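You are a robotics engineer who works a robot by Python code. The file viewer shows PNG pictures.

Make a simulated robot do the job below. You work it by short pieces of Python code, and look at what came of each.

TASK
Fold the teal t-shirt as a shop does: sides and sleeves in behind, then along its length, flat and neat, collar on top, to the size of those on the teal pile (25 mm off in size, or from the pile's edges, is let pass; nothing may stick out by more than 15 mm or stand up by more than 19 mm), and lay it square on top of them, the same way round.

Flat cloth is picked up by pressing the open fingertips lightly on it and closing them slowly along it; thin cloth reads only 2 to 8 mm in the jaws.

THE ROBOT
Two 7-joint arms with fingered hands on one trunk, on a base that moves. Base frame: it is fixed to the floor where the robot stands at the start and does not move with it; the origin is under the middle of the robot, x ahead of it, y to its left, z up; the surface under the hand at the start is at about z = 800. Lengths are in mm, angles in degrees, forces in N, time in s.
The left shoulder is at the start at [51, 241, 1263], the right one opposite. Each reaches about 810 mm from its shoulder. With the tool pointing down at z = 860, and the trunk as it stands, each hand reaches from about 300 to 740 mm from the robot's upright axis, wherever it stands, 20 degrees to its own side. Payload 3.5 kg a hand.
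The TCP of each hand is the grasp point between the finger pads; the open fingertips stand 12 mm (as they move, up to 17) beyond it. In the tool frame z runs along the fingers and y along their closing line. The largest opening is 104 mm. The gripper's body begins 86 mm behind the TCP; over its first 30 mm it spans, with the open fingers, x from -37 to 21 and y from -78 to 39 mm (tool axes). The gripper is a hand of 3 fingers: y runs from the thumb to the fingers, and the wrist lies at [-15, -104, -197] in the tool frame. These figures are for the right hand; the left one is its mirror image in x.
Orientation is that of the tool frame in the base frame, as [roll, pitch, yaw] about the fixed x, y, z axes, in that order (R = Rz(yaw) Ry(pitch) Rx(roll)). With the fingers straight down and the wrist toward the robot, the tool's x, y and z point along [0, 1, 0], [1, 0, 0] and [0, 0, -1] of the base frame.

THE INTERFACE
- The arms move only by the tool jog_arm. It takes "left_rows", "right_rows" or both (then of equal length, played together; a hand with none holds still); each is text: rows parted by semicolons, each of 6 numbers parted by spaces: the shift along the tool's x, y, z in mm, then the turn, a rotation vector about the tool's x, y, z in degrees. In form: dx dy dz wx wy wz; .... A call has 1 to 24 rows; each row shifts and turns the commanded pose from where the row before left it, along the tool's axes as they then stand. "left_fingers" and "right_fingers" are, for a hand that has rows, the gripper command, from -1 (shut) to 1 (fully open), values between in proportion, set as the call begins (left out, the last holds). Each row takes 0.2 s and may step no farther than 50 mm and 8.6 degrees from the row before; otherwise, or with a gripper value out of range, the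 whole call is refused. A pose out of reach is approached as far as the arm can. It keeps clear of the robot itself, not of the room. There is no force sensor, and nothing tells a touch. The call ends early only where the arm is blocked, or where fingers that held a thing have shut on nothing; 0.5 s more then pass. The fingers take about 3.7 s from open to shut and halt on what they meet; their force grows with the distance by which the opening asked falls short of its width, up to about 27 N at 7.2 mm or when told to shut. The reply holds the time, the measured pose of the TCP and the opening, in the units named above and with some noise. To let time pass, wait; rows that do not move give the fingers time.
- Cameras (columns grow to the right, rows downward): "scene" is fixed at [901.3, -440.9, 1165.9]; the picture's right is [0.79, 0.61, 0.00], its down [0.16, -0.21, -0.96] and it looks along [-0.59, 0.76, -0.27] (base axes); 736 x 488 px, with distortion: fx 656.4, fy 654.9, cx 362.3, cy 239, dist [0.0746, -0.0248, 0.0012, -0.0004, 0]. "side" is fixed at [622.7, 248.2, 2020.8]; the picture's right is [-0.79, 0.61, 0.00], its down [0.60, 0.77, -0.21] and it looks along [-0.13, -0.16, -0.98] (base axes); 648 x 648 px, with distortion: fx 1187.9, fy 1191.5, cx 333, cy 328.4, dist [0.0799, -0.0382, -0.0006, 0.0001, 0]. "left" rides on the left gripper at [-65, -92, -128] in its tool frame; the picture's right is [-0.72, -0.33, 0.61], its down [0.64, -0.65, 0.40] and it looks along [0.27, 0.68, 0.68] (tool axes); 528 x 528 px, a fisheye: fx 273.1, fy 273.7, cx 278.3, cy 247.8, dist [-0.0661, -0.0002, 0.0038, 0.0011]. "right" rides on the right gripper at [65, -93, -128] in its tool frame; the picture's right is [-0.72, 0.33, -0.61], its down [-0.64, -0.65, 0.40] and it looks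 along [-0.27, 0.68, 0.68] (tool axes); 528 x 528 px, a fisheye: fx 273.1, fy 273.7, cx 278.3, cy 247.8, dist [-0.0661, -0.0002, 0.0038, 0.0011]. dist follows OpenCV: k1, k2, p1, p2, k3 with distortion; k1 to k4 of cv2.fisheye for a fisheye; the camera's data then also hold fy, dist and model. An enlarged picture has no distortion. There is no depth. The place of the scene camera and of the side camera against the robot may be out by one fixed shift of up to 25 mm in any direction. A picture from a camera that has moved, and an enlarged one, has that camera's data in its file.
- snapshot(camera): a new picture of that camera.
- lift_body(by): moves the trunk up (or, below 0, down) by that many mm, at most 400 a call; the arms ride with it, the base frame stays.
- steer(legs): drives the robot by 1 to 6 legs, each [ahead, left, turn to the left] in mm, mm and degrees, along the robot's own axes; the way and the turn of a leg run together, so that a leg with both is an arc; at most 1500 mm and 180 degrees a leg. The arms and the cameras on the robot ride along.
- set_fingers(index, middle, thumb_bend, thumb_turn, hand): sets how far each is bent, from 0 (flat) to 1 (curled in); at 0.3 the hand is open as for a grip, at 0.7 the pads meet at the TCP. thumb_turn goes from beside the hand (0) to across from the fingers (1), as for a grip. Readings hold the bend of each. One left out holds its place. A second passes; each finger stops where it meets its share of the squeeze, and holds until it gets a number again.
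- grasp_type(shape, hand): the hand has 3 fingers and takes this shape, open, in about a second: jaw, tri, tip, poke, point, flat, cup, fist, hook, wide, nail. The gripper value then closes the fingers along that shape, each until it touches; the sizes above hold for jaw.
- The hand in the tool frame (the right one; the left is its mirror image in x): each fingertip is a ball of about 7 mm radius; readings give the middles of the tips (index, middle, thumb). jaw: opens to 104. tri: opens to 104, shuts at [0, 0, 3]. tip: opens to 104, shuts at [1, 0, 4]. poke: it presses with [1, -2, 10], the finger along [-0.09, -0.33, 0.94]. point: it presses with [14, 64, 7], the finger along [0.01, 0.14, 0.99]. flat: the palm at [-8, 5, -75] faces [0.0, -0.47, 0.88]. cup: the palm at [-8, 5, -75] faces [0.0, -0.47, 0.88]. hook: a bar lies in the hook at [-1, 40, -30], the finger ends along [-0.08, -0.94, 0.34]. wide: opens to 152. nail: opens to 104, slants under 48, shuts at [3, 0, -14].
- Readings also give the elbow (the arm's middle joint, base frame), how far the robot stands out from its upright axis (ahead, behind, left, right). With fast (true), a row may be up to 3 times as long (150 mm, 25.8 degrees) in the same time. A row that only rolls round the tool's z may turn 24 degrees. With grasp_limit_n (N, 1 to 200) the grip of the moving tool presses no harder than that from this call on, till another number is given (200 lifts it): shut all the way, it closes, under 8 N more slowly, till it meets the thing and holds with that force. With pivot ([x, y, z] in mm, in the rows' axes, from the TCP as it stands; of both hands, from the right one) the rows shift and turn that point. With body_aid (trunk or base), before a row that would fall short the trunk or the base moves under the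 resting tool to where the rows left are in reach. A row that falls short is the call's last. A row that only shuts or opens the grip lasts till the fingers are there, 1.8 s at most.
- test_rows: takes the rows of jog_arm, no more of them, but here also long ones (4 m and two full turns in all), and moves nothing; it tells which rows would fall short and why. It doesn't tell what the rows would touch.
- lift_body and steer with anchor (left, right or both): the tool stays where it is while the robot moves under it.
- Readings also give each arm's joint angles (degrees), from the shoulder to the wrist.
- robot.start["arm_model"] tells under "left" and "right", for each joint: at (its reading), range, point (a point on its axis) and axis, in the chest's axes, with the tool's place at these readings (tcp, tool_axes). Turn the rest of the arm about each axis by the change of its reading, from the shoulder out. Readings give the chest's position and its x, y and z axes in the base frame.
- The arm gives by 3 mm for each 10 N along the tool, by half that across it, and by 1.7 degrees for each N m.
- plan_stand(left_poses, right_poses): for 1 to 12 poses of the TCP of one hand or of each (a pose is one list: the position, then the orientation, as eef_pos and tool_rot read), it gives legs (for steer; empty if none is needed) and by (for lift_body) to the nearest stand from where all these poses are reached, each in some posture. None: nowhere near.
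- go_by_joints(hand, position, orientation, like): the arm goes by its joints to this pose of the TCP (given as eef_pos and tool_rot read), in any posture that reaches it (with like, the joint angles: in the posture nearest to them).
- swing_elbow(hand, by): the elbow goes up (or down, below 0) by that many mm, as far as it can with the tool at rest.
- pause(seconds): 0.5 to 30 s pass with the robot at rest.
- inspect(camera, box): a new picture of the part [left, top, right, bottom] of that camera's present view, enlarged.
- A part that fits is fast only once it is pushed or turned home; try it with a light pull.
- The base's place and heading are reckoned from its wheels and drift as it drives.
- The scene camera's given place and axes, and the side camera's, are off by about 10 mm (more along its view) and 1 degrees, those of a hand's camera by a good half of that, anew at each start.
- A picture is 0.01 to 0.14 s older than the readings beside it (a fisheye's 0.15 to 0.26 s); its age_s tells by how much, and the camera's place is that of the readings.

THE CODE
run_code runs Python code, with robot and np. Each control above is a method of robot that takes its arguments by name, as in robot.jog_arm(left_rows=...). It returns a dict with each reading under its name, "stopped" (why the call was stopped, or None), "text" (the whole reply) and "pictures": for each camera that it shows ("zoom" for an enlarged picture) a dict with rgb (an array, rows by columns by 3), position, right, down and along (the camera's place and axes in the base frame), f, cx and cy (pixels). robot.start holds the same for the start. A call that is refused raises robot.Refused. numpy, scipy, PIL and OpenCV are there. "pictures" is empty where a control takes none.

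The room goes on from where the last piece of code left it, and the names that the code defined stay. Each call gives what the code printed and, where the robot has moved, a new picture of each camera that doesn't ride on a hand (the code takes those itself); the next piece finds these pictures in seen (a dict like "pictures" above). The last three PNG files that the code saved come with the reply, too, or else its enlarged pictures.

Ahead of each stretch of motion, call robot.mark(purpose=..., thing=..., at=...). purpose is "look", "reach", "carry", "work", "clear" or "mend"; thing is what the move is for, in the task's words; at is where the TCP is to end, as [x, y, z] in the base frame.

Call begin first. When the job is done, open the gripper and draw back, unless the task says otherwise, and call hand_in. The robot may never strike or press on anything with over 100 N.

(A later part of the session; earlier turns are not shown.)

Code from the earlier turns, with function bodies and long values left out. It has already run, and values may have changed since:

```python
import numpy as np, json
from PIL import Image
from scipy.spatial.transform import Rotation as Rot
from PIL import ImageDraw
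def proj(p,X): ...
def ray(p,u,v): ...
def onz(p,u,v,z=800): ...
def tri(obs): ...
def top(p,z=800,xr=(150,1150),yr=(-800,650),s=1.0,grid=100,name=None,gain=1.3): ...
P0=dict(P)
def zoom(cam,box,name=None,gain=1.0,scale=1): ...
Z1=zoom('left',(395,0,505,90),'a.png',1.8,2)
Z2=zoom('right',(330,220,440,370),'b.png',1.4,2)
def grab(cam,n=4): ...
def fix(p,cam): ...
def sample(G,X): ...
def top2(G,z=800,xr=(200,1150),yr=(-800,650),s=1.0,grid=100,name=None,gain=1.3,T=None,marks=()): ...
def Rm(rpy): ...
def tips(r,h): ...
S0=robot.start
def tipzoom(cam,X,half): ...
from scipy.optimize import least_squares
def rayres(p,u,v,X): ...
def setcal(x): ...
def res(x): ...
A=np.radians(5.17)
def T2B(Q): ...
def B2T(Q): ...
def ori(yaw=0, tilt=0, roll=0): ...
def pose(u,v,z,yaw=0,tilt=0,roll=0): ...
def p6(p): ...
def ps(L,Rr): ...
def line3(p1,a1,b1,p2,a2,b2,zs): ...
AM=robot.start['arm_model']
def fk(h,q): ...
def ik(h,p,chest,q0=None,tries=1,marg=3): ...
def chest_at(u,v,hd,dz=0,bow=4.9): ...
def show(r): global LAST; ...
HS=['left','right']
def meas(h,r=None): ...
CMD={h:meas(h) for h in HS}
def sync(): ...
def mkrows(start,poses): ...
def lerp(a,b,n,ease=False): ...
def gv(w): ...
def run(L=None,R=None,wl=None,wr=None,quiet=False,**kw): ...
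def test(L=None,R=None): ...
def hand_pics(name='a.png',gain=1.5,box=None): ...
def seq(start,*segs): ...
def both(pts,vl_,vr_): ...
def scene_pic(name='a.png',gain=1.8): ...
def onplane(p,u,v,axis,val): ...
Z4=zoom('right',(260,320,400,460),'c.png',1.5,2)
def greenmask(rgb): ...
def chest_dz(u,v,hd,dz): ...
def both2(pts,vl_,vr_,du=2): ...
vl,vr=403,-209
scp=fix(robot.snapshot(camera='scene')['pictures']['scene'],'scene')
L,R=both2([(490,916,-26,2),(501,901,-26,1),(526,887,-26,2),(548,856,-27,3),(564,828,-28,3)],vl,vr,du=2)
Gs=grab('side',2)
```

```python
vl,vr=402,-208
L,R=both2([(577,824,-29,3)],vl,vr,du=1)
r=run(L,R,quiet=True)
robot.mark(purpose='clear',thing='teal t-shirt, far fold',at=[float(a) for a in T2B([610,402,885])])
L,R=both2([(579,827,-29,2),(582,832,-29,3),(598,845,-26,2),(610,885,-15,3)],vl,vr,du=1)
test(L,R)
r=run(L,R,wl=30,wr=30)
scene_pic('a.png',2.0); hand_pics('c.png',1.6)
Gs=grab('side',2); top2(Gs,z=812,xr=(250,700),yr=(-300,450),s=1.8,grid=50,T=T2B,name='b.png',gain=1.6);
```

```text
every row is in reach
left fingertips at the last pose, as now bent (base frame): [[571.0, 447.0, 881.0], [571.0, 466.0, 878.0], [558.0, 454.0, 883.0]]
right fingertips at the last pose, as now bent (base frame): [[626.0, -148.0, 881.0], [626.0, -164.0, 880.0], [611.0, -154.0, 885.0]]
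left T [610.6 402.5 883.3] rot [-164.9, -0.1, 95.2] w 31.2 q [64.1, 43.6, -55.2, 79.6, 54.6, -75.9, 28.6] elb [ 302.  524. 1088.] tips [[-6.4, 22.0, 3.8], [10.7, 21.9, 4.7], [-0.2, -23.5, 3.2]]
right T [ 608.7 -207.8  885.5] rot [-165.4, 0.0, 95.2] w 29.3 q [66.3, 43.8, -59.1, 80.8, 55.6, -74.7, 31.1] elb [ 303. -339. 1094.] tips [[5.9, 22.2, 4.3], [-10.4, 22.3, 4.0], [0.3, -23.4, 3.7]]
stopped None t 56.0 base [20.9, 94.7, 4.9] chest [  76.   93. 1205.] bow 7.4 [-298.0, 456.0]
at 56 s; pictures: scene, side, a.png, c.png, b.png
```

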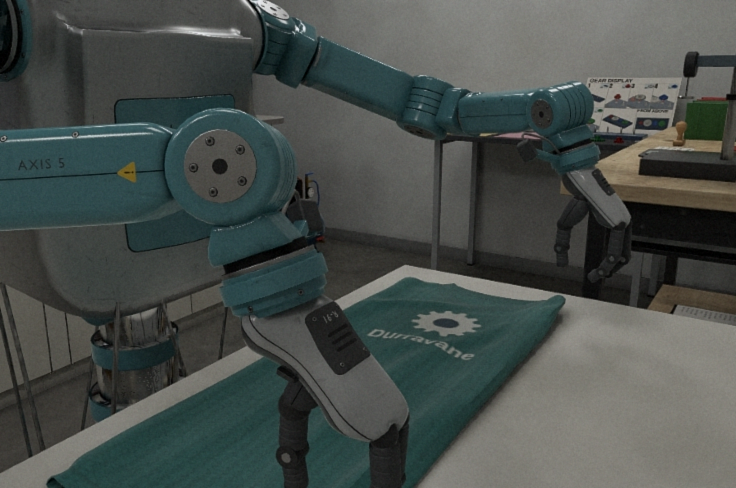

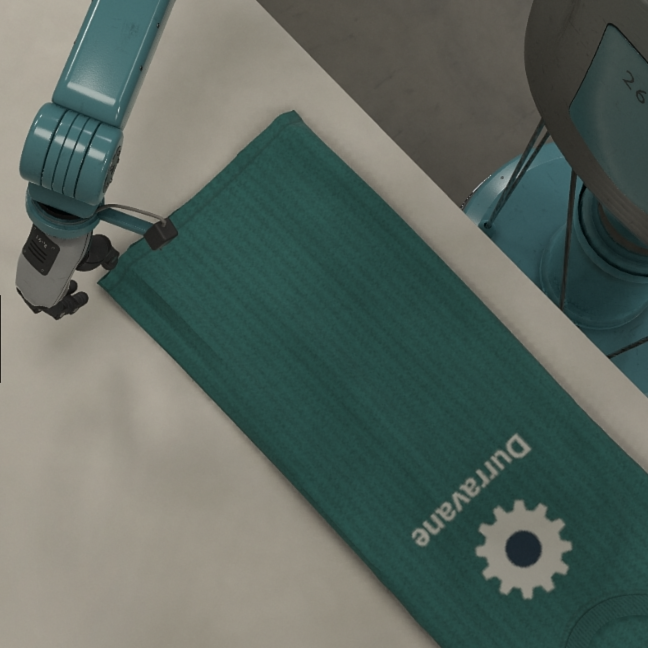

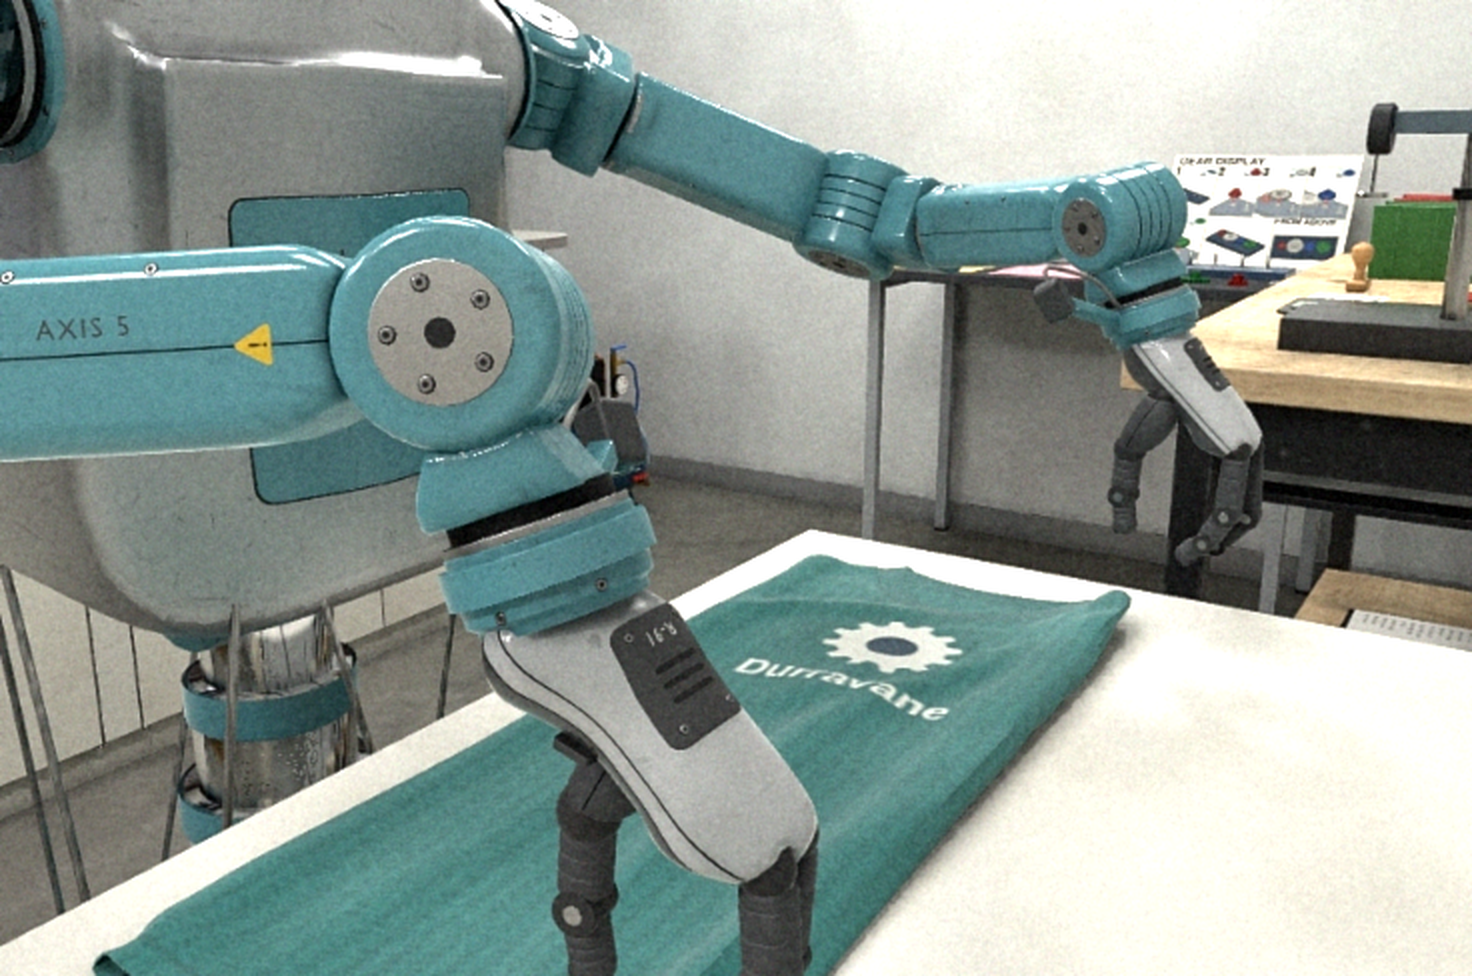

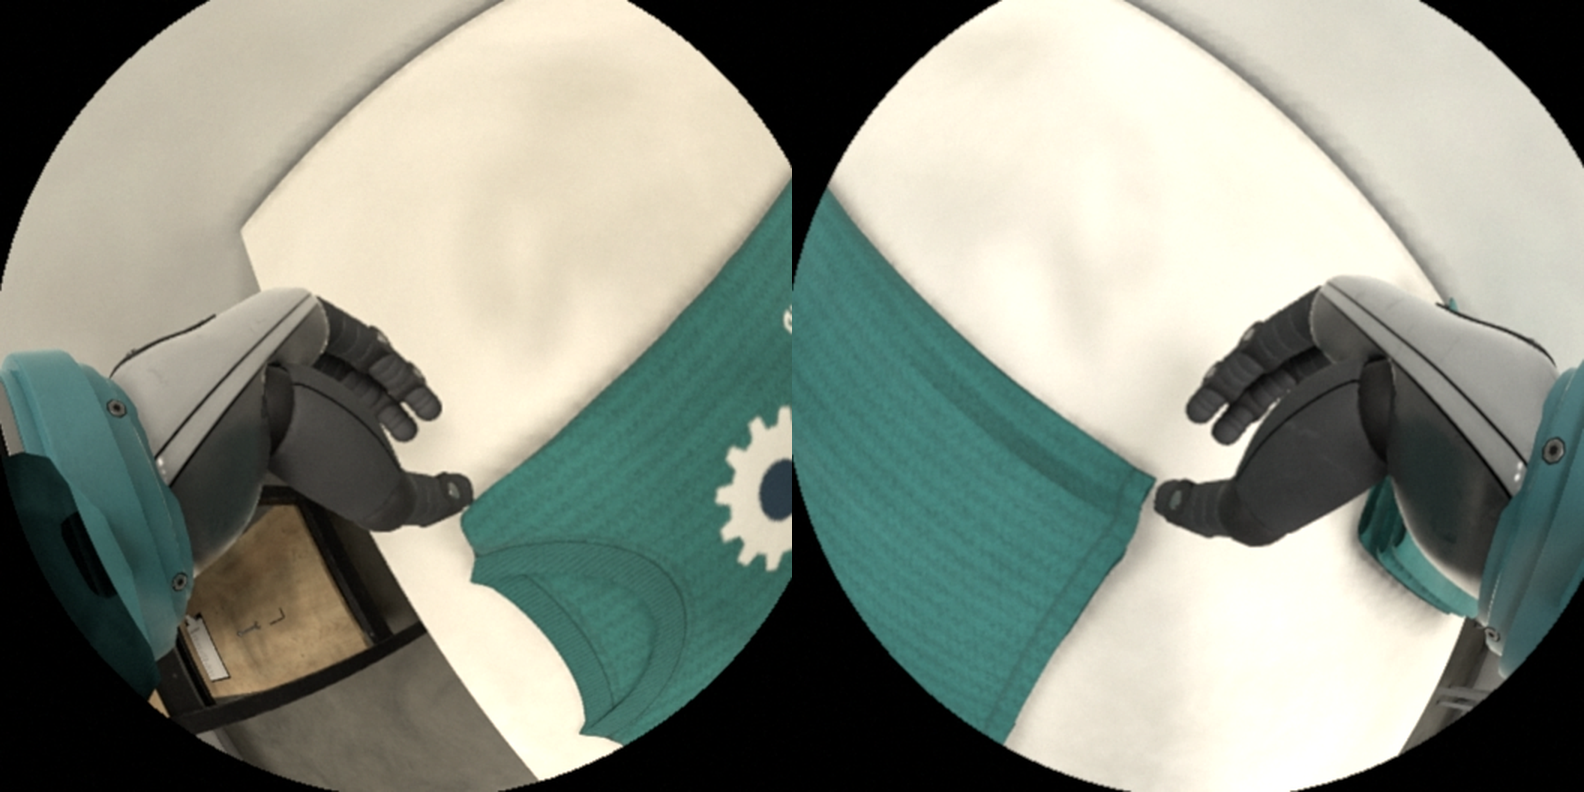

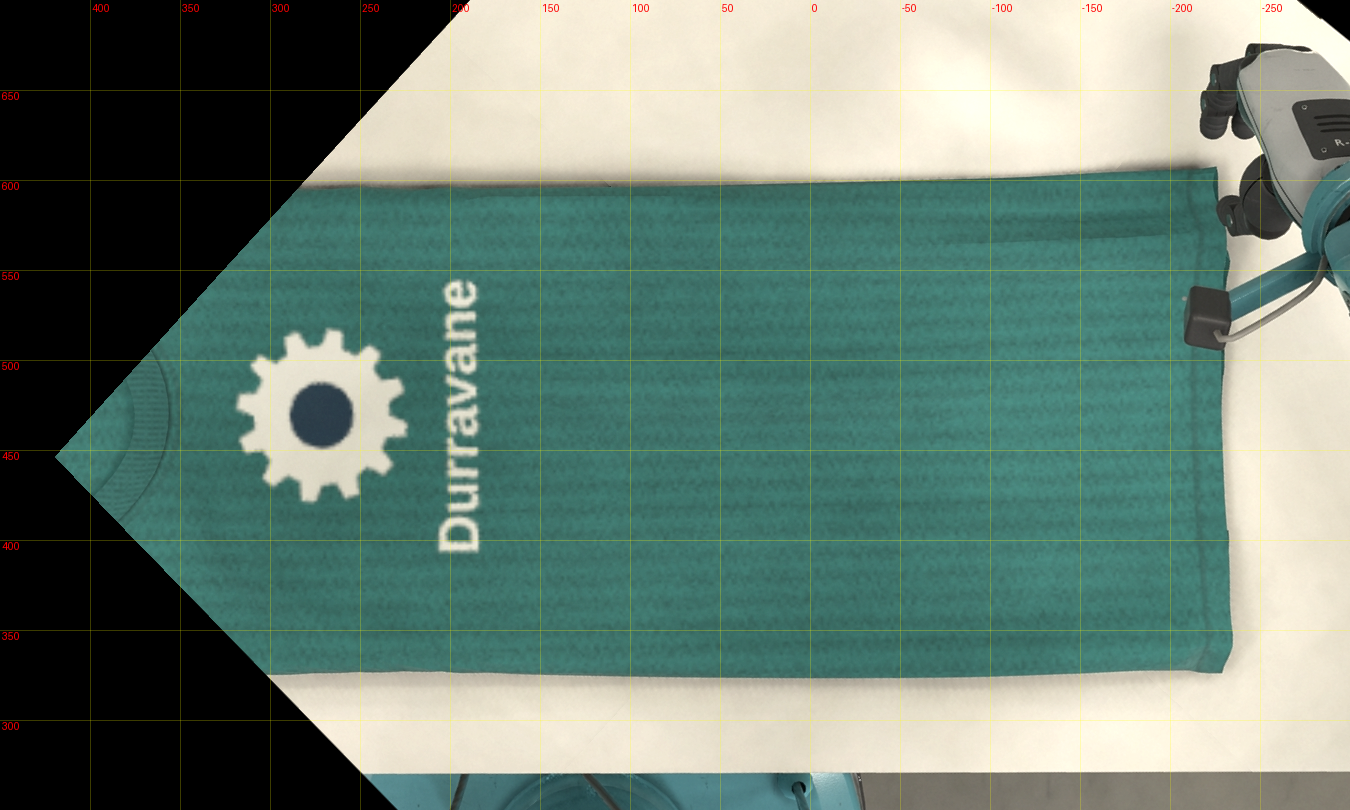

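```python
z1=fix(Z1,'left'); z2=fix(Z2,'right'); z4=fix(Z4,'right')
for nm,obs in dict(gear=[(z1,457/2,405/2),(z4,500/2,207/2)],D=[(z1,487/2,458/2),(z4,399/2,285/2)],nearL=[(z1,582/2,516/2),(z4,243/2,460/2)],nearR=[(z2,640/2,858/2),(z4,741/2,795/2)]).items():
    X,e=tri(obs); print(nm,B2T(X).round(1),np.round(e,1))
# camera mounts in the tool frame
MOUNT={}
for h in HS:
    p=P0[h]; t,Rt=meas(h,S0); MOUNT[h]=(Rt.T@(p['position']-t),Rt.T@np.array([p['right'],p['down'],p['along']]).T)
def camat(h,t,Rt):
    q=dict(P0[h]); q['position']=t+Rt@MOUNT[h][0]; q['right'],q['down'],q['along']=(Rt@MOUNT[h][1]).T; return fix(q,h)
c=camat('right',T2B([331,-215.6,863.7]),Rm([151.7,0.1,95.1])); print('right leg foot',B2T(onz(c,326/1.5,767/1.5,0)).round(),B2T(onz(c,326/1.5,777/1.5,0)).round())
c=camat('left',T2B([331.4,402.8,863.9]),Rm([151.4,0.2,95.0])); print('left leg foot',B2T(onz(c,693/1.5,692/1.5,0)).round())
for (bu,bv,hd) in [(29,-100,0),(29,-200,0),(29,-100,25),(29,-200,25),(29,-100,45),(29,-200,45),(60,-200,45),(60,-270,45),(60,-150,60),(60,-250,60)]:
    ch=chest_dz(bu,bv,hd,-60); out=[]
    for h,u in [('left',350),('right',572)]:
        q=None
        for (z,t) in [(815,0),(1000,15),(1200,40)]:
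            e,q=ik(h,pose(u,110,z,90,t),ch,q0=q,tries=3); out.append((round(e),int(q[3]),int(q[5])))
    print(bu,bv,hd,out)
```

```text
gear [ 809.9 -548.7  852.6] [3.1 3.1]
D [ 744.1 -483.7  852.5] [0.4 0.4]
nearL [ 656.6 -422.   844.7] [1.4 1.4]
nearR [ 645.5 -677.1  854.4] [1. 1.]
right leg foot [ 328. -741.    0.] [ 296. -744.    0.]
left leg foot [327. 471.   0.]
29 -100 0 [(0, 121, -111), (0, 128, 111), (2, 118, 111), (45, 26, 45), (0, 27, 56), (0, 46, 51)]
29 -200 0 [(0, 127, -111), (0, 139, 111), (3, 132, 111), (108, 37, 37), (57, 37, 40), (26, 30, 40)]
29 -100 25 [(0, 99, 111), (0, 105, 111), (19, 100, 111), (0, 60, -54), (0, 84, -60), (0, 90, -56)]
29 -200 25 [(0, 105, -111), (0, 114, 111), (0, 108, 111), (7, 11, 42), (0, 60, 25), (0, 73, 21)]
29 -100 45 [(19, 83, -111), (104, 109, -111), (155, 114, -111), (0, 89, -44), (0, 107, -47), (0, 111, -39)]
29 -200 45 [(0, 84, -111), (0, 94, -111), (9, 92, -111), (0, 69, -49), (0, 92, -54), (0, 99, -47)]
60 -200 45 [(0, 92, -111), (0, 103, 111), (0, 98, 111), (0, 76, -47), (0, 99, -51), (0, 106, -44)]
60 -270 45 [(0, 91, -111), (0, 104, -111), (0, 102, -111), (0, 55, -48), (0, 83, -54), (0, 94, -48)]
60 -150 60 [(0, 77, -111), (37, 97, -111), (60, 98, -111), (0, 102, -33), (0, 121, -34), (0, 125, -25)]
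60 -250 60 [(0, 75, -105), (49, 97, -111), (10, 90, 111), (0, 84, -41), (0, 105, -45), (0, 113, -36)]
at 56 s; pictures: none, as the robot has not moved
```

```python
def ikm(h,p,chest,tries=4,seed=0,q0=None):
    c,C=chest; P_=C.T@(p[0]-c); Rr=C.T@p[1]; m=AM[h]; lo,hi=np.array(m['range']).T; mid=(lo+hi)/2; hw=(hi-lo)/2
    rng=np.random.default_rng(seed); best=None
    for k in range(tries):
        qs=np.array(q0 if (k==0 and q0 is not None) else LAST[h+'_joint angles'],float)+(0 if k==0 else rng.normal(0,35,7)); qs=np.clip(qs,lo+1,hi-1)
        def f(q):
            a,b,_=fk(h,q); return np.r_[a-P_,Rot.from_matrix(b@Rr.T).as_rotvec()*300,((q-mid)/hw)**4*1.5]
        s=least_squares(f,qs,bounds=(lo,hi),max_nfev=60)
        if best is None or s.cost<best[0]: best=(s.cost,np.linalg.norm(s.fun[:6]),s.x)
    q=best[2]; el=B2T(c+C@fk(h,q)[2][3])
    return round(best[1],1),q.round().astype(int),el.round().astype(int)
for (bu,bv,hd,dz) in [(60,-200,30,-60),(80,-250,35,-60),(80,-300,45,-60),(80,-250,35,0),(80,-250,50,0),(80,-200,30,0)]:
    ch=chest_dz(bu,bv,hd,dz); print(bu,bv,hd,dz)
    for roll in [0,-15]:
        print('   L roll',roll,ikm('left',pose(350,110,815,90,0,roll),ch,2))
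    print('   R',ikm('right',pose(572,110,815,90,0),ch,2))
print(B2T(ori(90,0,-15)[:,2]))
```

```text
60 -200 30 -60
   L roll 0 (np.float64(0.0), array([  85,   15, -115,  108,   56, -103,  160]), array([ 219,  233, 1126]))
   L roll -15 (np.float64(0.0), array([  3,  -6, -32, 117, -45, -98,  81]), array([ 23,   0, 903]))
   R (np.float64(0.0), array([ 70,   6, -74,  50,  76, -47, -26]), array([ 476, -245, 1068]))
80 -250 35 -60
   L roll 0 (np.float64(0.0), array([  84,   20, -113,  108,   50, -101,  151]), array([ 181,  211, 1123]))
   L roll -15 (np.float64(0.0), array([  6,  -3, -29, 117, -38, -95,  77]), array([ 26, -30, 901]))
   R (np.float64(0.0), array([ 70,   5, -75,  47,  74, -45, -20]), array([ 496, -253, 1071]))
80 -300 45 -60
   L roll 0 (np.float64(0.0), array([  82,   15, -108,   96,   45,  -96,  135]), array([ 122,  155, 1115]))
   L roll -15 (np.float64(0.0), array([ 24,   7, -42, 106, -20, -97,  86]), array([ 17,   5, 918]))
   R (np.float64(0.0), array([ 69,  12, -69,  49,  69, -46, -15]), array([ 512, -259, 1067]))
80 -250 35 0
   L roll 0 (np.float64(0.0), array([  66,   20, -103,   96,   35, -100,  141]), array([ 146,  185, 1114]))
   L roll -15 (np.float64(0.0), array([  7,   5, -34, 105, -32, -89,  91]), array([  7,   4, 962]))
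   R (np.float64(7.3), array([ 67, -10, -70,  12,  90, -38, -51]), array([ 427, -201, 1133]))
80 -250 50 0
   L roll 0 (np.float64(0.0), array([ 63,   3, -99,  80,  29, -97, 126]), array([ 100,  131, 1098]))
   L roll -15 (np.float64(0.0), array([ 24,   3, -55,  92, -21, -89,  98]), array([  6,  26, 982]))
   R (np.float64(0.0), array([ 53,  23, -59,  59,  61, -43, -16]), array([ 512, -255, 1081]))
80 -200 30 0
   L roll 0 (np.float64(0.0), array([  66,   18, -107,  100,   40, -104,  152]), array([ 190,  222, 1115]))
   L roll -15 (np.float64(0.0), array([  0,   0, -33, 109, -40, -91,  92]), array([  8,  20, 960]))
   R (np.float64(0.0), array([ 64,  -3, -75,  29,  85, -40, -41]), array([ 448, -215, 1116]))
[ 2.58819045e-01 -5.71520916e-17 -9.65925826e-01]
at 56 s; pictures: none, as the robot has not moved
```

```python
c=camat('right',T2B([359.6,-209.4,1063.8]),Rm([-150.4,-0.2,95.0])); print('round foot',B2T(onz(c,443/1.5,745/1.5,0)).round(), 'legs',B2T(onz(c,580/1.5,740/1.5,0)).round(),B2T(onz(c,665/1.5,635/1.5,0)).round())
print('cabinet',B2T(onz(scp,282,280,0)).round(),B2T(onz(scp,0,385,0)).round())
def leg_to(u,v,hd):
    x,y,th=LAST['robot x, y, heading']; D=T2B([u,v,0])[:2]-np.array([x,y]); dth=np.radians(hd+np.degrees(A)-th)
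    a=-(np.radians(th)+dth/2); k=1 if abs(dth)<1e-4 else (dth/2)/np.sin(dth/2)
    l=k*np.array([[np.cos(a),-np.sin(a)],[np.sin(a),np.cos(a)]])@D
    return [float(l[0]),float(l[1]),float(np.degrees(dth))]
print(leg_to(65,-235,35))
ch=chest_dz(65,-235,35,-60)
print(ikm('left',pose(350,110,815,90,0),ch,1),ikm('right',pose(572,110,815,90,0),ch,1))
```

```text
round foot [ -708. -1778.     0.] legs [ -629. -3183.     0.] [  404. -3212.     0.]
cabinet [-1396.  2154.     0.] [-1502.   664.     0.]
[-64.71481041374784, -328.3076309198066, 35.27]
(np.float64(0.0), array([  85,   16, -113,  104,   52, -101,  152]), array([ 184,  212, 1125])) (np.float64(0.0), array([ 70,   8, -73,  49,  74, -46, -22]), array([ 488, -250, 1068]))
at 56 s; pictures: none, as the robot has not moved
```

```python
robot.mark(purpose='reach',thing='teal t-shirt, middle of its length',at=[float(a) for a in T2B([350,110,815])])
r=robot.steer(legs=[leg_to(65,-235,35)]); show(r); sync()
L=seq(CMD['left'],(pose(350,110,858,90,1),12,1)); R=seq(CMD['right'],(pose(572,110,858,90,1),12,1))
test(L,R)
G5={h:grab(h,3) for h in HS}
top2(G5['left'],z=812,xr=(250,750),yr=(-100,560),s=1.6,grid=50,T=T2B,name='a.png')
top2(G5['right'],z=803,xr=(250,1100),yr=(-500,560),s=1.1,grid=50,T=T2B,name='b.png');
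```

```text
left T [357.6 361.9 883.4] rot [-164.9, -0.1, 130.7] w 31.2 q [64.1, 43.5, -55.2, 79.4, 54.7, -75.9, 28.5] elb [  37.  282. 1088.] tips [[-6.4, 22.0, 3.8], [10.7, 21.9, 4.7], [-0.2, -23.5, 3.2]]
right T [ 710.7 -136.   885.5] rot [-165.4, 0.0, 130.7] w 29.3 q [66.3, 43.7, -59.1, 80.6, 55.7, -74.7, 31.0] elb [ 537. -420. 1094.] tips [[5.9, 22.2, 4.3], [-10.4, 22.3, 4.0], [0.3, -23.4, 3.7]]
stopped None t 58.5 base [79.8, -219.5, 40.0] chest [ 102. -201. 1205.] bow 7.3 [-299.0, 455.0]
every row is in reach
left fingertips at the last pose, as now bent (base frame): [[342.0, 164.0, 854.0], [326.0, 162.0, 855.0], [341.0, 118.0, 855.0]]
right fingertips at the last pose, as now bent (base frame): [[552.0, 183.0, 855.0], [569.0, 185.0, 855.0], [562.0, 139.0, 855.0]]
at 58 s; pictures: scene, side, a.png, b.png
```

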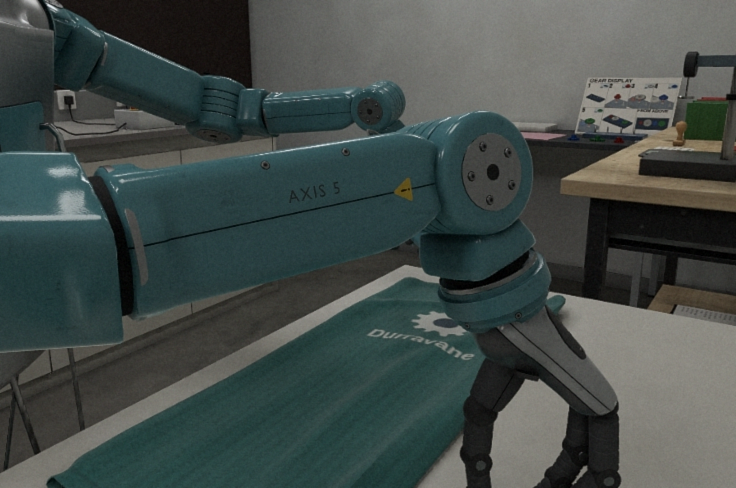

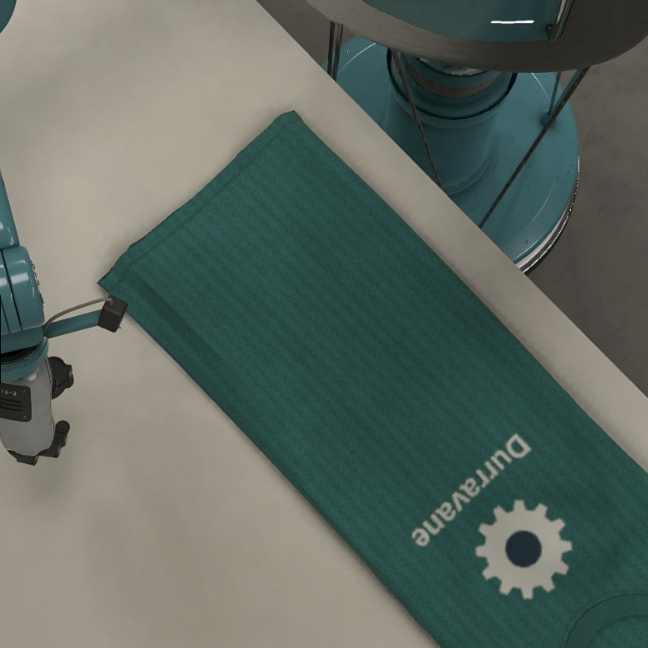

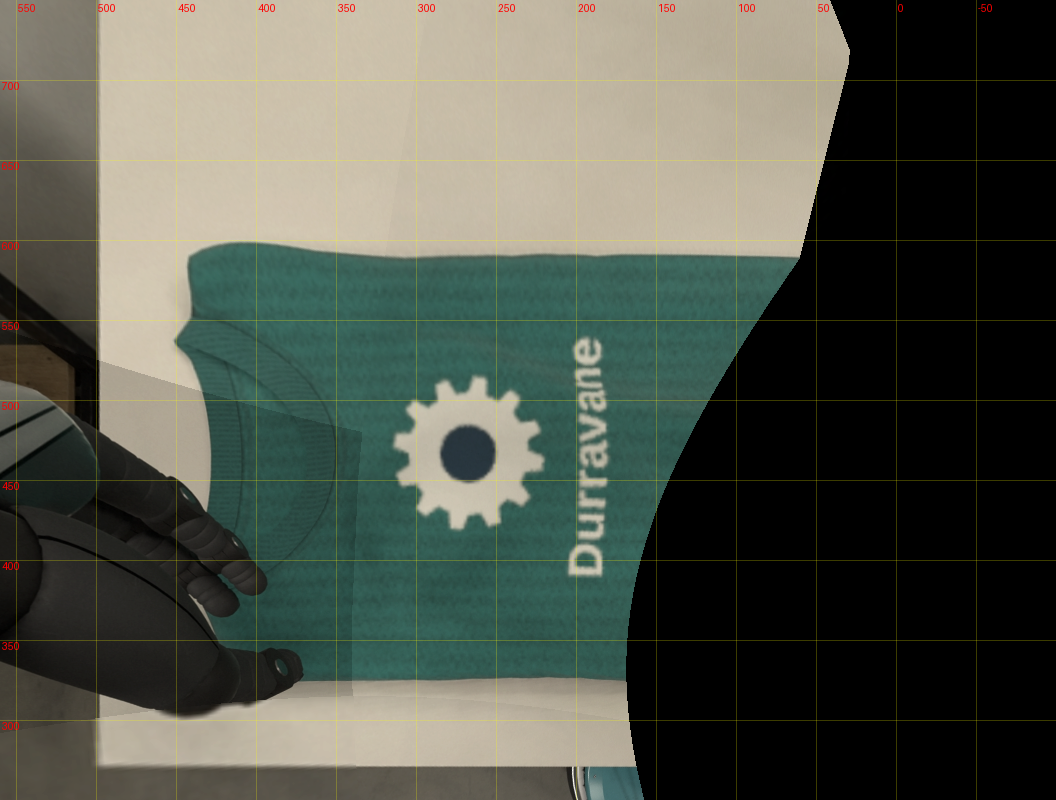

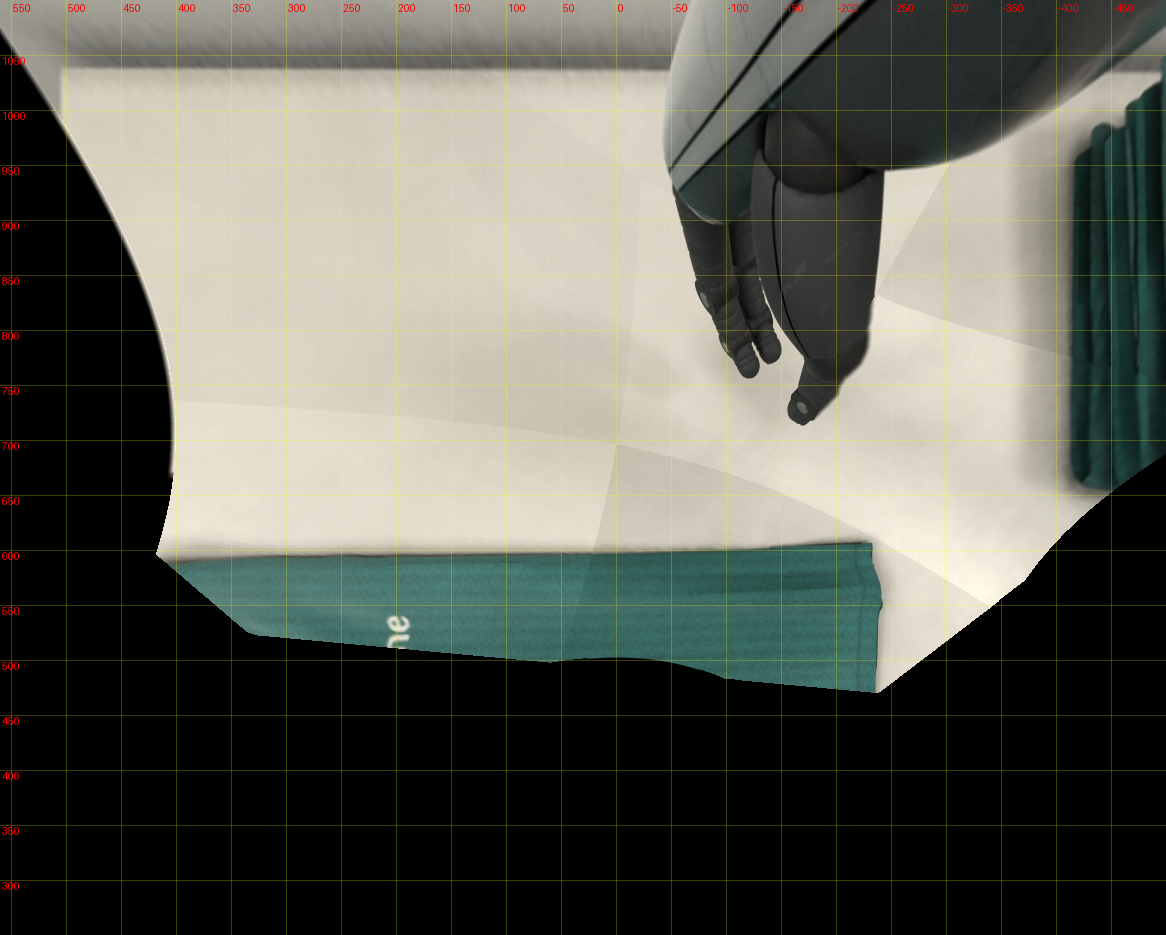

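```python
L=seq(CMD['left'],(pose(349,106,850,90,1),12,1)); R=seq(CMD['right'],(pose(571,106,850,90,1),12,1))
r=run(L,R,wl=72,wr=72)
G6={h:grab(h,3) for h in HS}
top2(G6['left'],z=810,xr=(250,750),yr=(-100,560),s=1.6,grid=50,T=T2B,name='a.png')
top2(G6['right'],z=810,xr=(250,750),yr=(-100,560),s=1.6,grid=50,T=T2B,name='b.png')
scene_pic('c.png',2.0);
```

```text
left T [348.7 105.8 850.7] rot [179.0, 0.1, -174.7] w 71.5 q [75.7, 17.5, -97.9, 107.8, 44.6, -115.2, 144.6] elb [ 165.  217. 1091.] tips [[-5.4, 42.7, 4.0], [11.2, 42.4, 4.1], [-0.3, -43.7, 3.0]]
right T [571.1 106.4 850.6] rot [179.2, 0.0, -174.9] w 71.8 q [67.0, 12.5, -63.9, 60.3, 65.9, -53.5, -17.3] elb [ 496. -265. 1063.] tips [[6.2, 43.6, 3.8], [-11.3, 43.3, 3.5], [-0.5, -44.0, 2.1]]
stopped None t 61.3 base [80.0, -219.9, 40.1] chest [ 101. -201. 1206.] bow 7.3 [-299.0, 455.0]
at 61 s; pictures: scene, side, a.png, b.png, c.png
```

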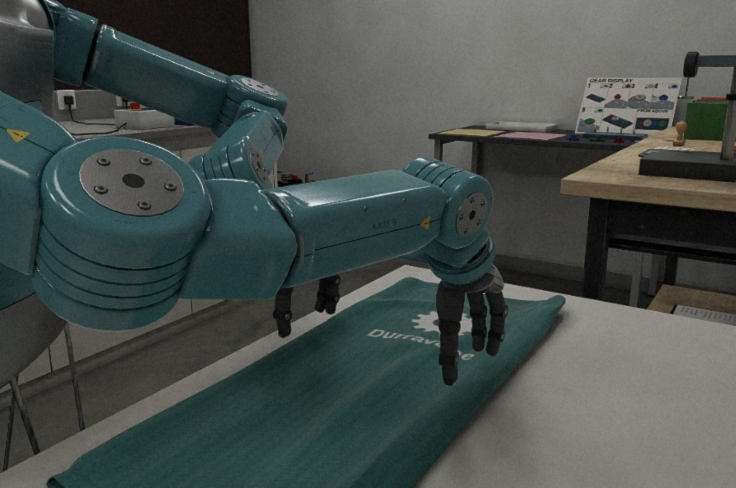

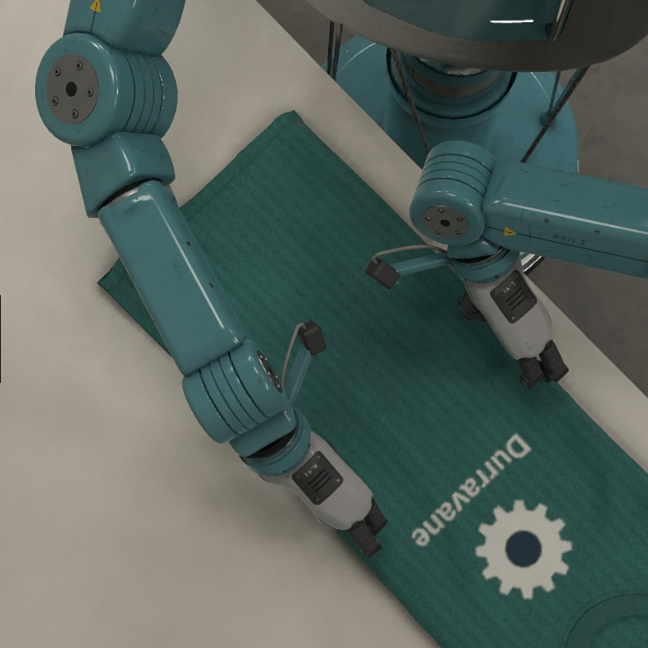

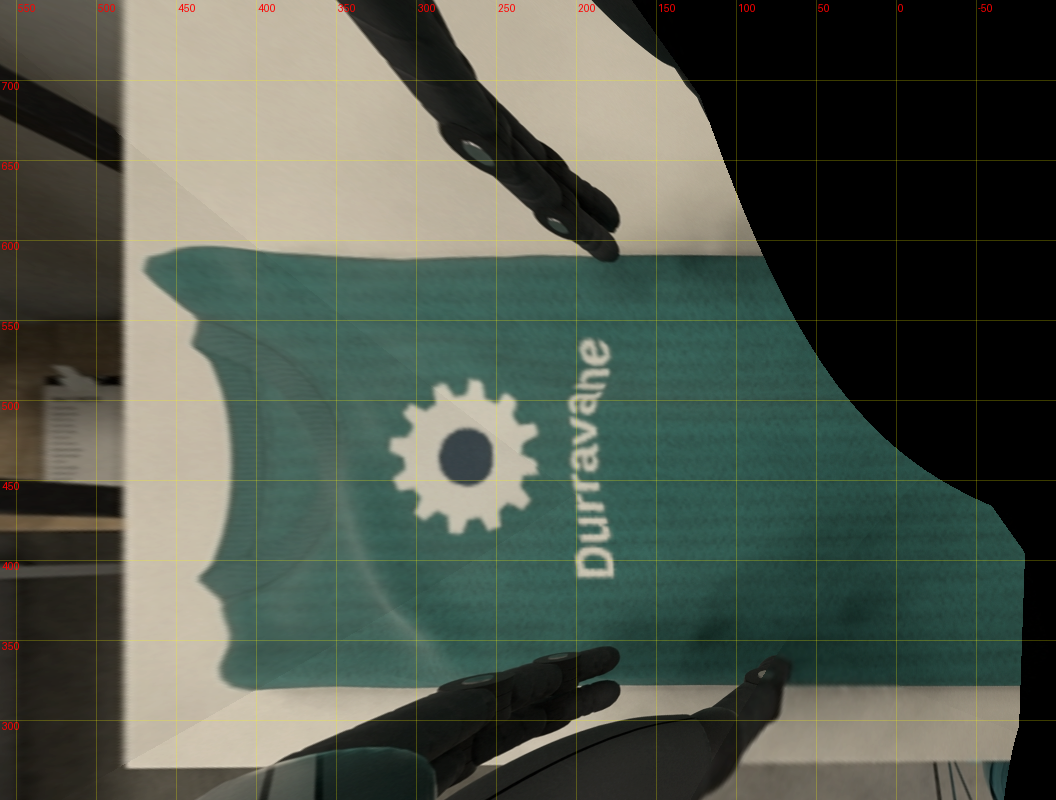

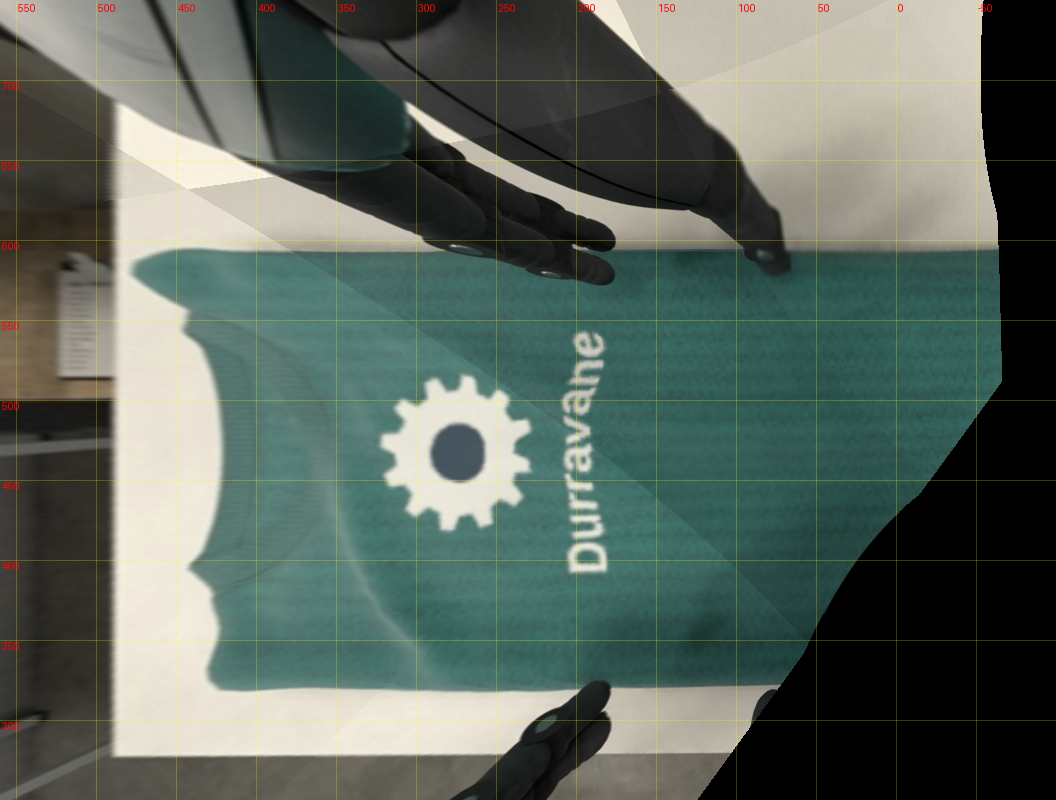

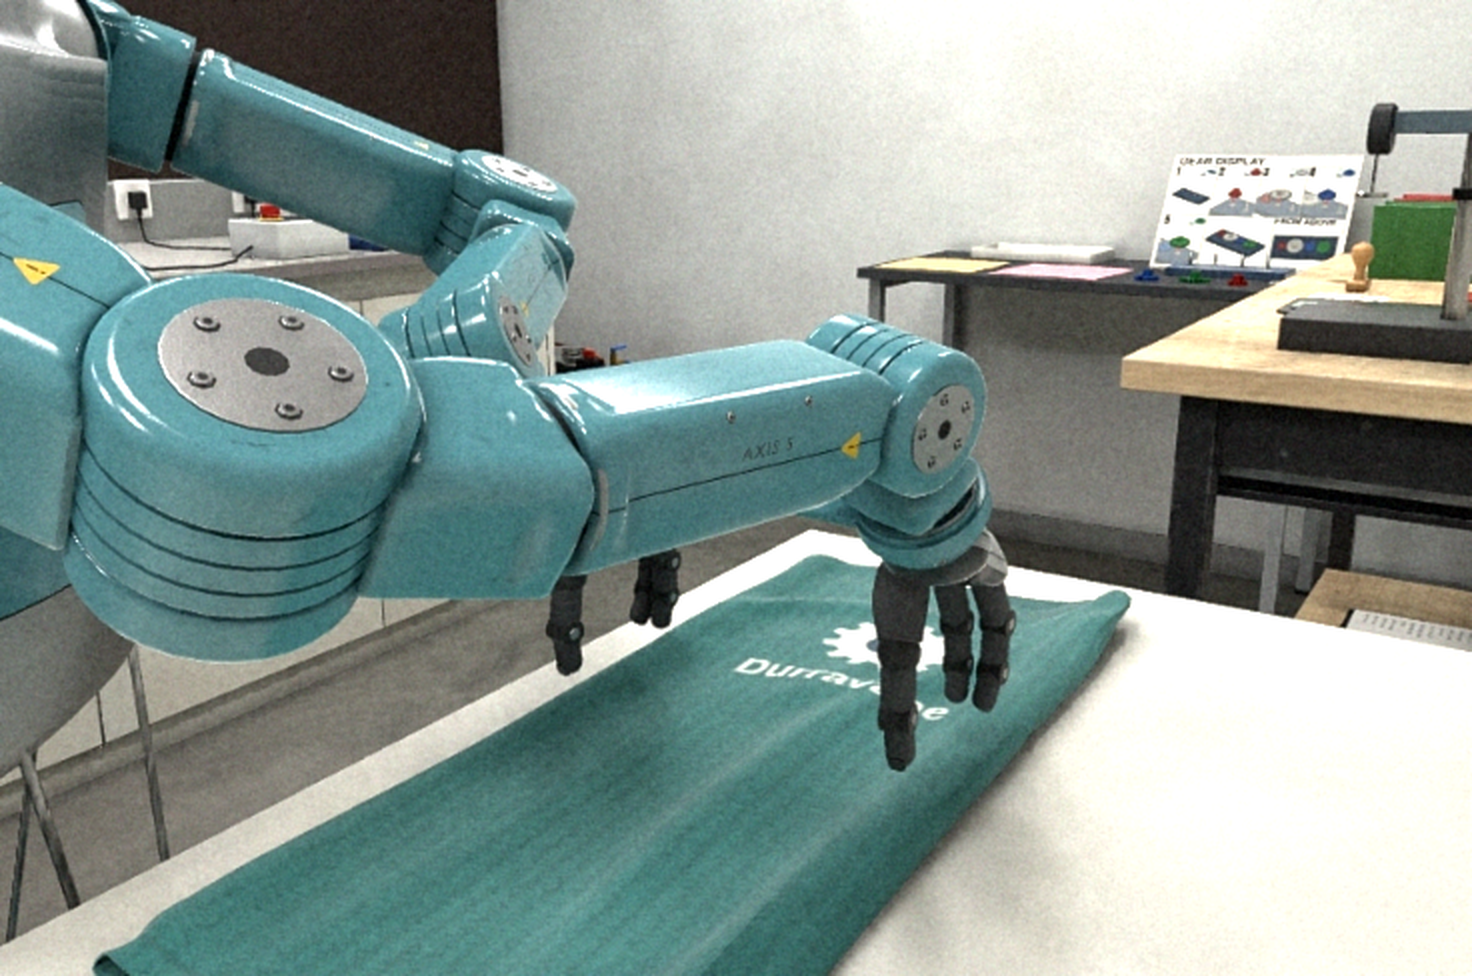

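```python
def tipcheck(name='a.png',cam='side',half=70):
    b=robot.snapshot(camera=cam)['pictures'][cam]; H,W=b['rgb'].shape[:2]; out=Image.new('RGB',(2*W,H)); zs={}
    for k,h in enumerate(HS):
        X=tips(LAST,h); c=proj(fix(b,cam),X).mean(0)
        box=[int(max(0,c[0]-half)),int(max(0,c[1]-half)),int(min(W,c[0]+half)),int(min(H,c[1]+half))]
        z=fix(robot.inspect(camera=cam,box=box)['pictures']['zoom'],cam); zs[h]=z
        I=Image.fromarray(np.clip(z['rgb']*2.0,0,255).astype(np.uint8)); d=ImageDraw.Draw(I)
        for x in X:
            u,v=proj(z,x[None])[0]; rr=7*z['f']/((x-z['position'])@z['along']); d.ellipse([u-rr,v-rr,u+rr,v+rr],outline=(255,0,0))
        out.paste(I,(k*W,0))
    out.save(name); return zs
tipcheck('a.png'); tipcheck('b.png','scene',60)
def pair(cu,cv,z,yaw,tilt,half=111,toe=0):
    a=np.radians(yaw); n=np.array([-np.sin(a),np.cos(a)])
    return pose(cu+half*n[0],cv+half*n[1],z,yaw-toe,tilt),pose(cu-half*n[0],cv-half*n[1],z,yaw+toe,tilt)
def pseq(pts):
    L=[];R=[]; prev=pts[0]
    for q in pts[1:]:
        n=q[-1]
        for i in range(1,n+1):
            x=np.array(prev[:-1],float)+(np.array(q[:-1],float)-np.array(prev[:-1],float))*i/n
            l,r_=pair(*x); L.append(l); R.append(r_)
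        prev=q
    return L,R
L,R=pseq([(460,106,850,90,1,111,0,0),(460,106,813,90,1,111,0,2),(460,106,860,90,1,111,0,2),(460,106,1000,85,8,111,0,4),(470,100,1150,70,22,111,0,5),(490,70,1235,35,40,111,0,7)])
test(L,R)
```

```text
every row is in reach
left fingertips at the last pose, as now bent (base frame): [[441.0, 218.0, 1260.0], [430.0, 231.0, 1260.0], [385.0, 179.0, 1205.0]]
right fingertips at the last pose, as now bent (base frame): [[576.0, 57.0, 1260.0], [587.0, 44.0, 1260.0], [529.0, 9.0, 1205.0]]
at 61 s; pictures: scene, side, a.png, b.png
```

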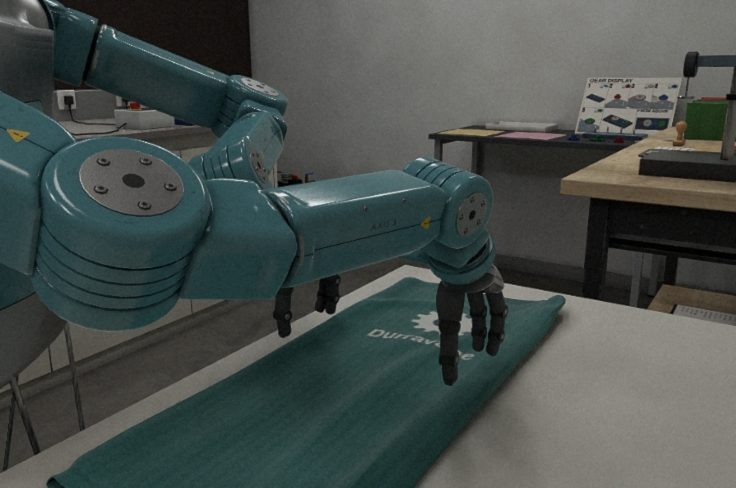

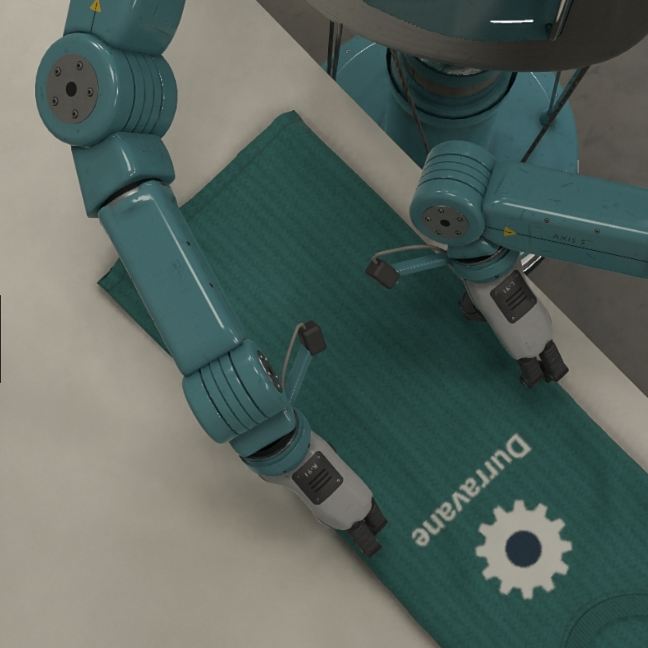

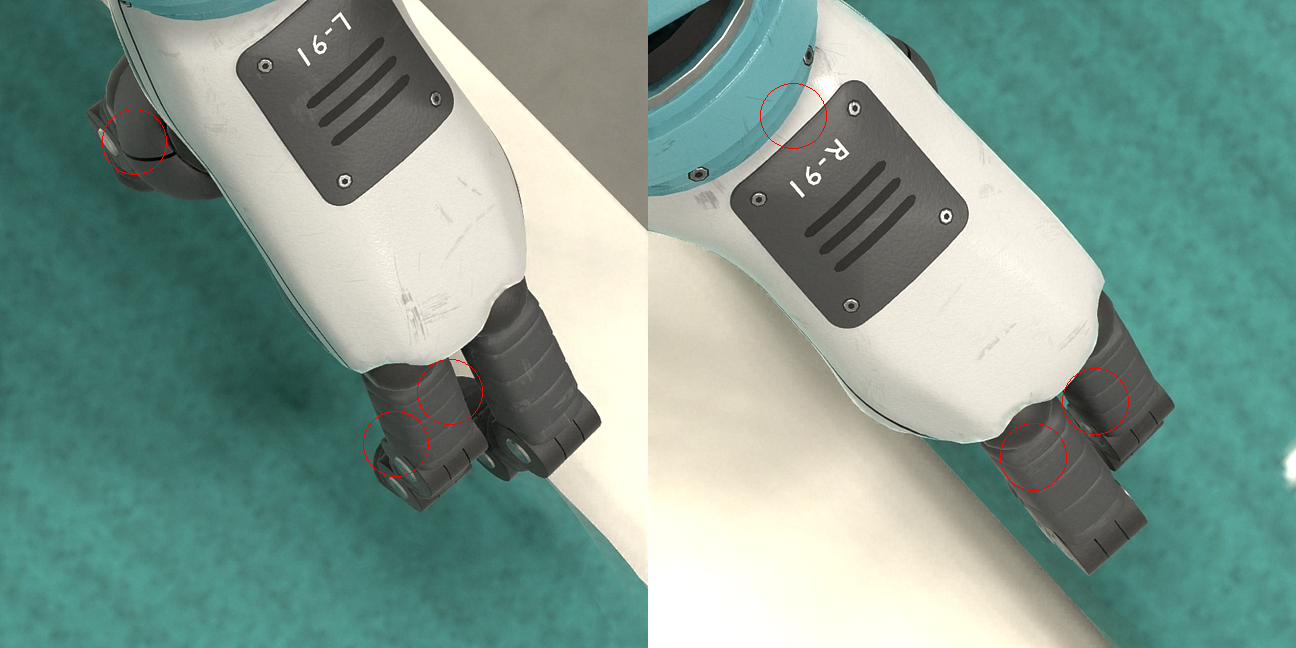

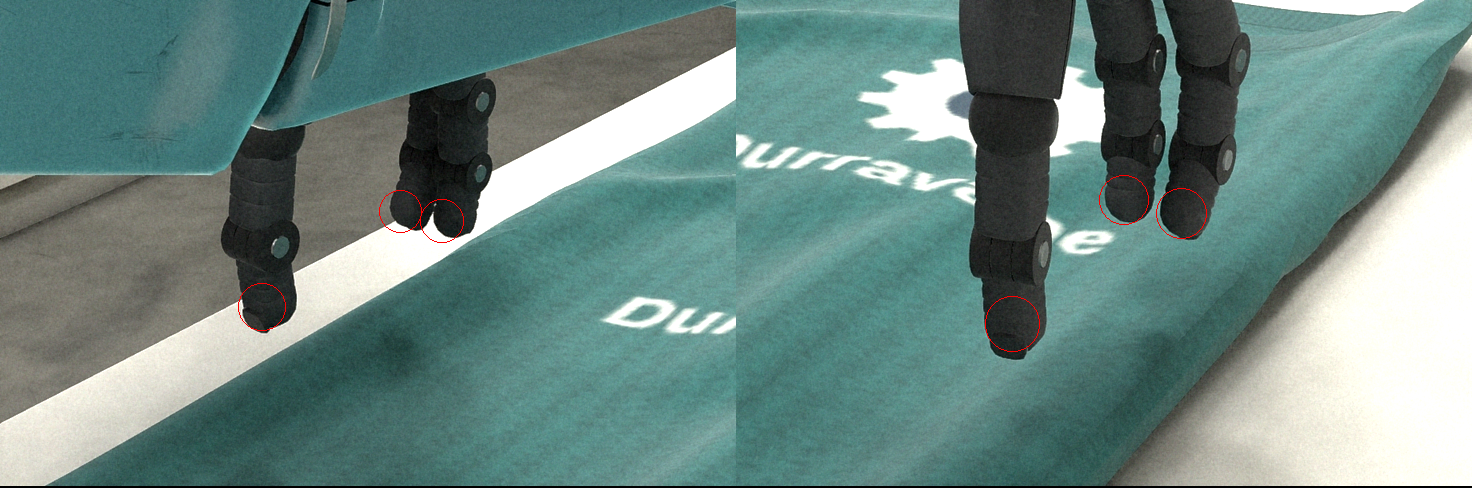

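```python
L,R=pseq([(460,106,850,90,1,111,0,0),(460,106,826,90,1,111,0,2),(460,106,812.5,90,1,111,0,3)])
r=run(L,R)
L,R=pseq([(460,106,812.5,90,1,111,0,0),(460,106,812.5,90,1,111,0,2)])
r=run(L,R,wl=0,wr=0,grasp_limit_n=16)
hand_pics('c.png',1.6,(180,150,420,400)); scene_pic('a.png',2.0);
```

```text
left T [348.5 105.8 814.6] rot [179.1, 0.1, -174.8] w 71.5 q [75.1, 16.2, -103.6, 103.5, 43.6, -109.1, 146.6] elb [ 168.  212. 1085.] tips [[-5.4, 42.7, 4.0], [11.2, 42.4, 4.1], [-0.3, -43.7, 3.0]]
right T [570.9 106.2 814.9] rot [179.2, 0.1, -174.9] w 72.0 q [64.4, 10.2, -63.9, 54.3, 66.4, -49.4, -22.1] elb [ 485. -259. 1051.] tips [[6.2, 43.6, 3.8], [-11.3, 43.3, 3.5], [-1.0, -43.9, 3.2]]
stopped None t 62.7 base [80.0, -219.9, 40.1] chest [ 101. -201. 1206.] bow 7.3 [-299.0, 455.0]
left T [348.6 105.1 815.7] rot [179.1, 0.1, -174.8] w 2.9 q [75.2, 16.1, -103.5, 103.6, 43.7, -109.2, 146.6] elb [ 169.  212. 1085.] tips [[-10.6, 2.0, 4.1], [11.1, 4.3, 3.4], [-1.1, -19.2, 3.0]]
right T [570.5 106.4 815.7] rot [179.2, 0.1, -175.0] w 0.0 q [64.5, 10.2, -64.0, 54.4, 66.3, -49.5, -21.7] elb [ 485. -259. 1051.] tips [[6.2, -0.8, 3.0], [-12.4, 2.1, 2.8], [-0.6, -21.3, 2.2]]
stopped None t 66.7 base [80.0, -219.9, 40.1] chest [ 101. -202. 1206.] bow 7.3 [-299.0, 455.0]
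at 67 s; pictures: scene, side, c.png, a.png
```

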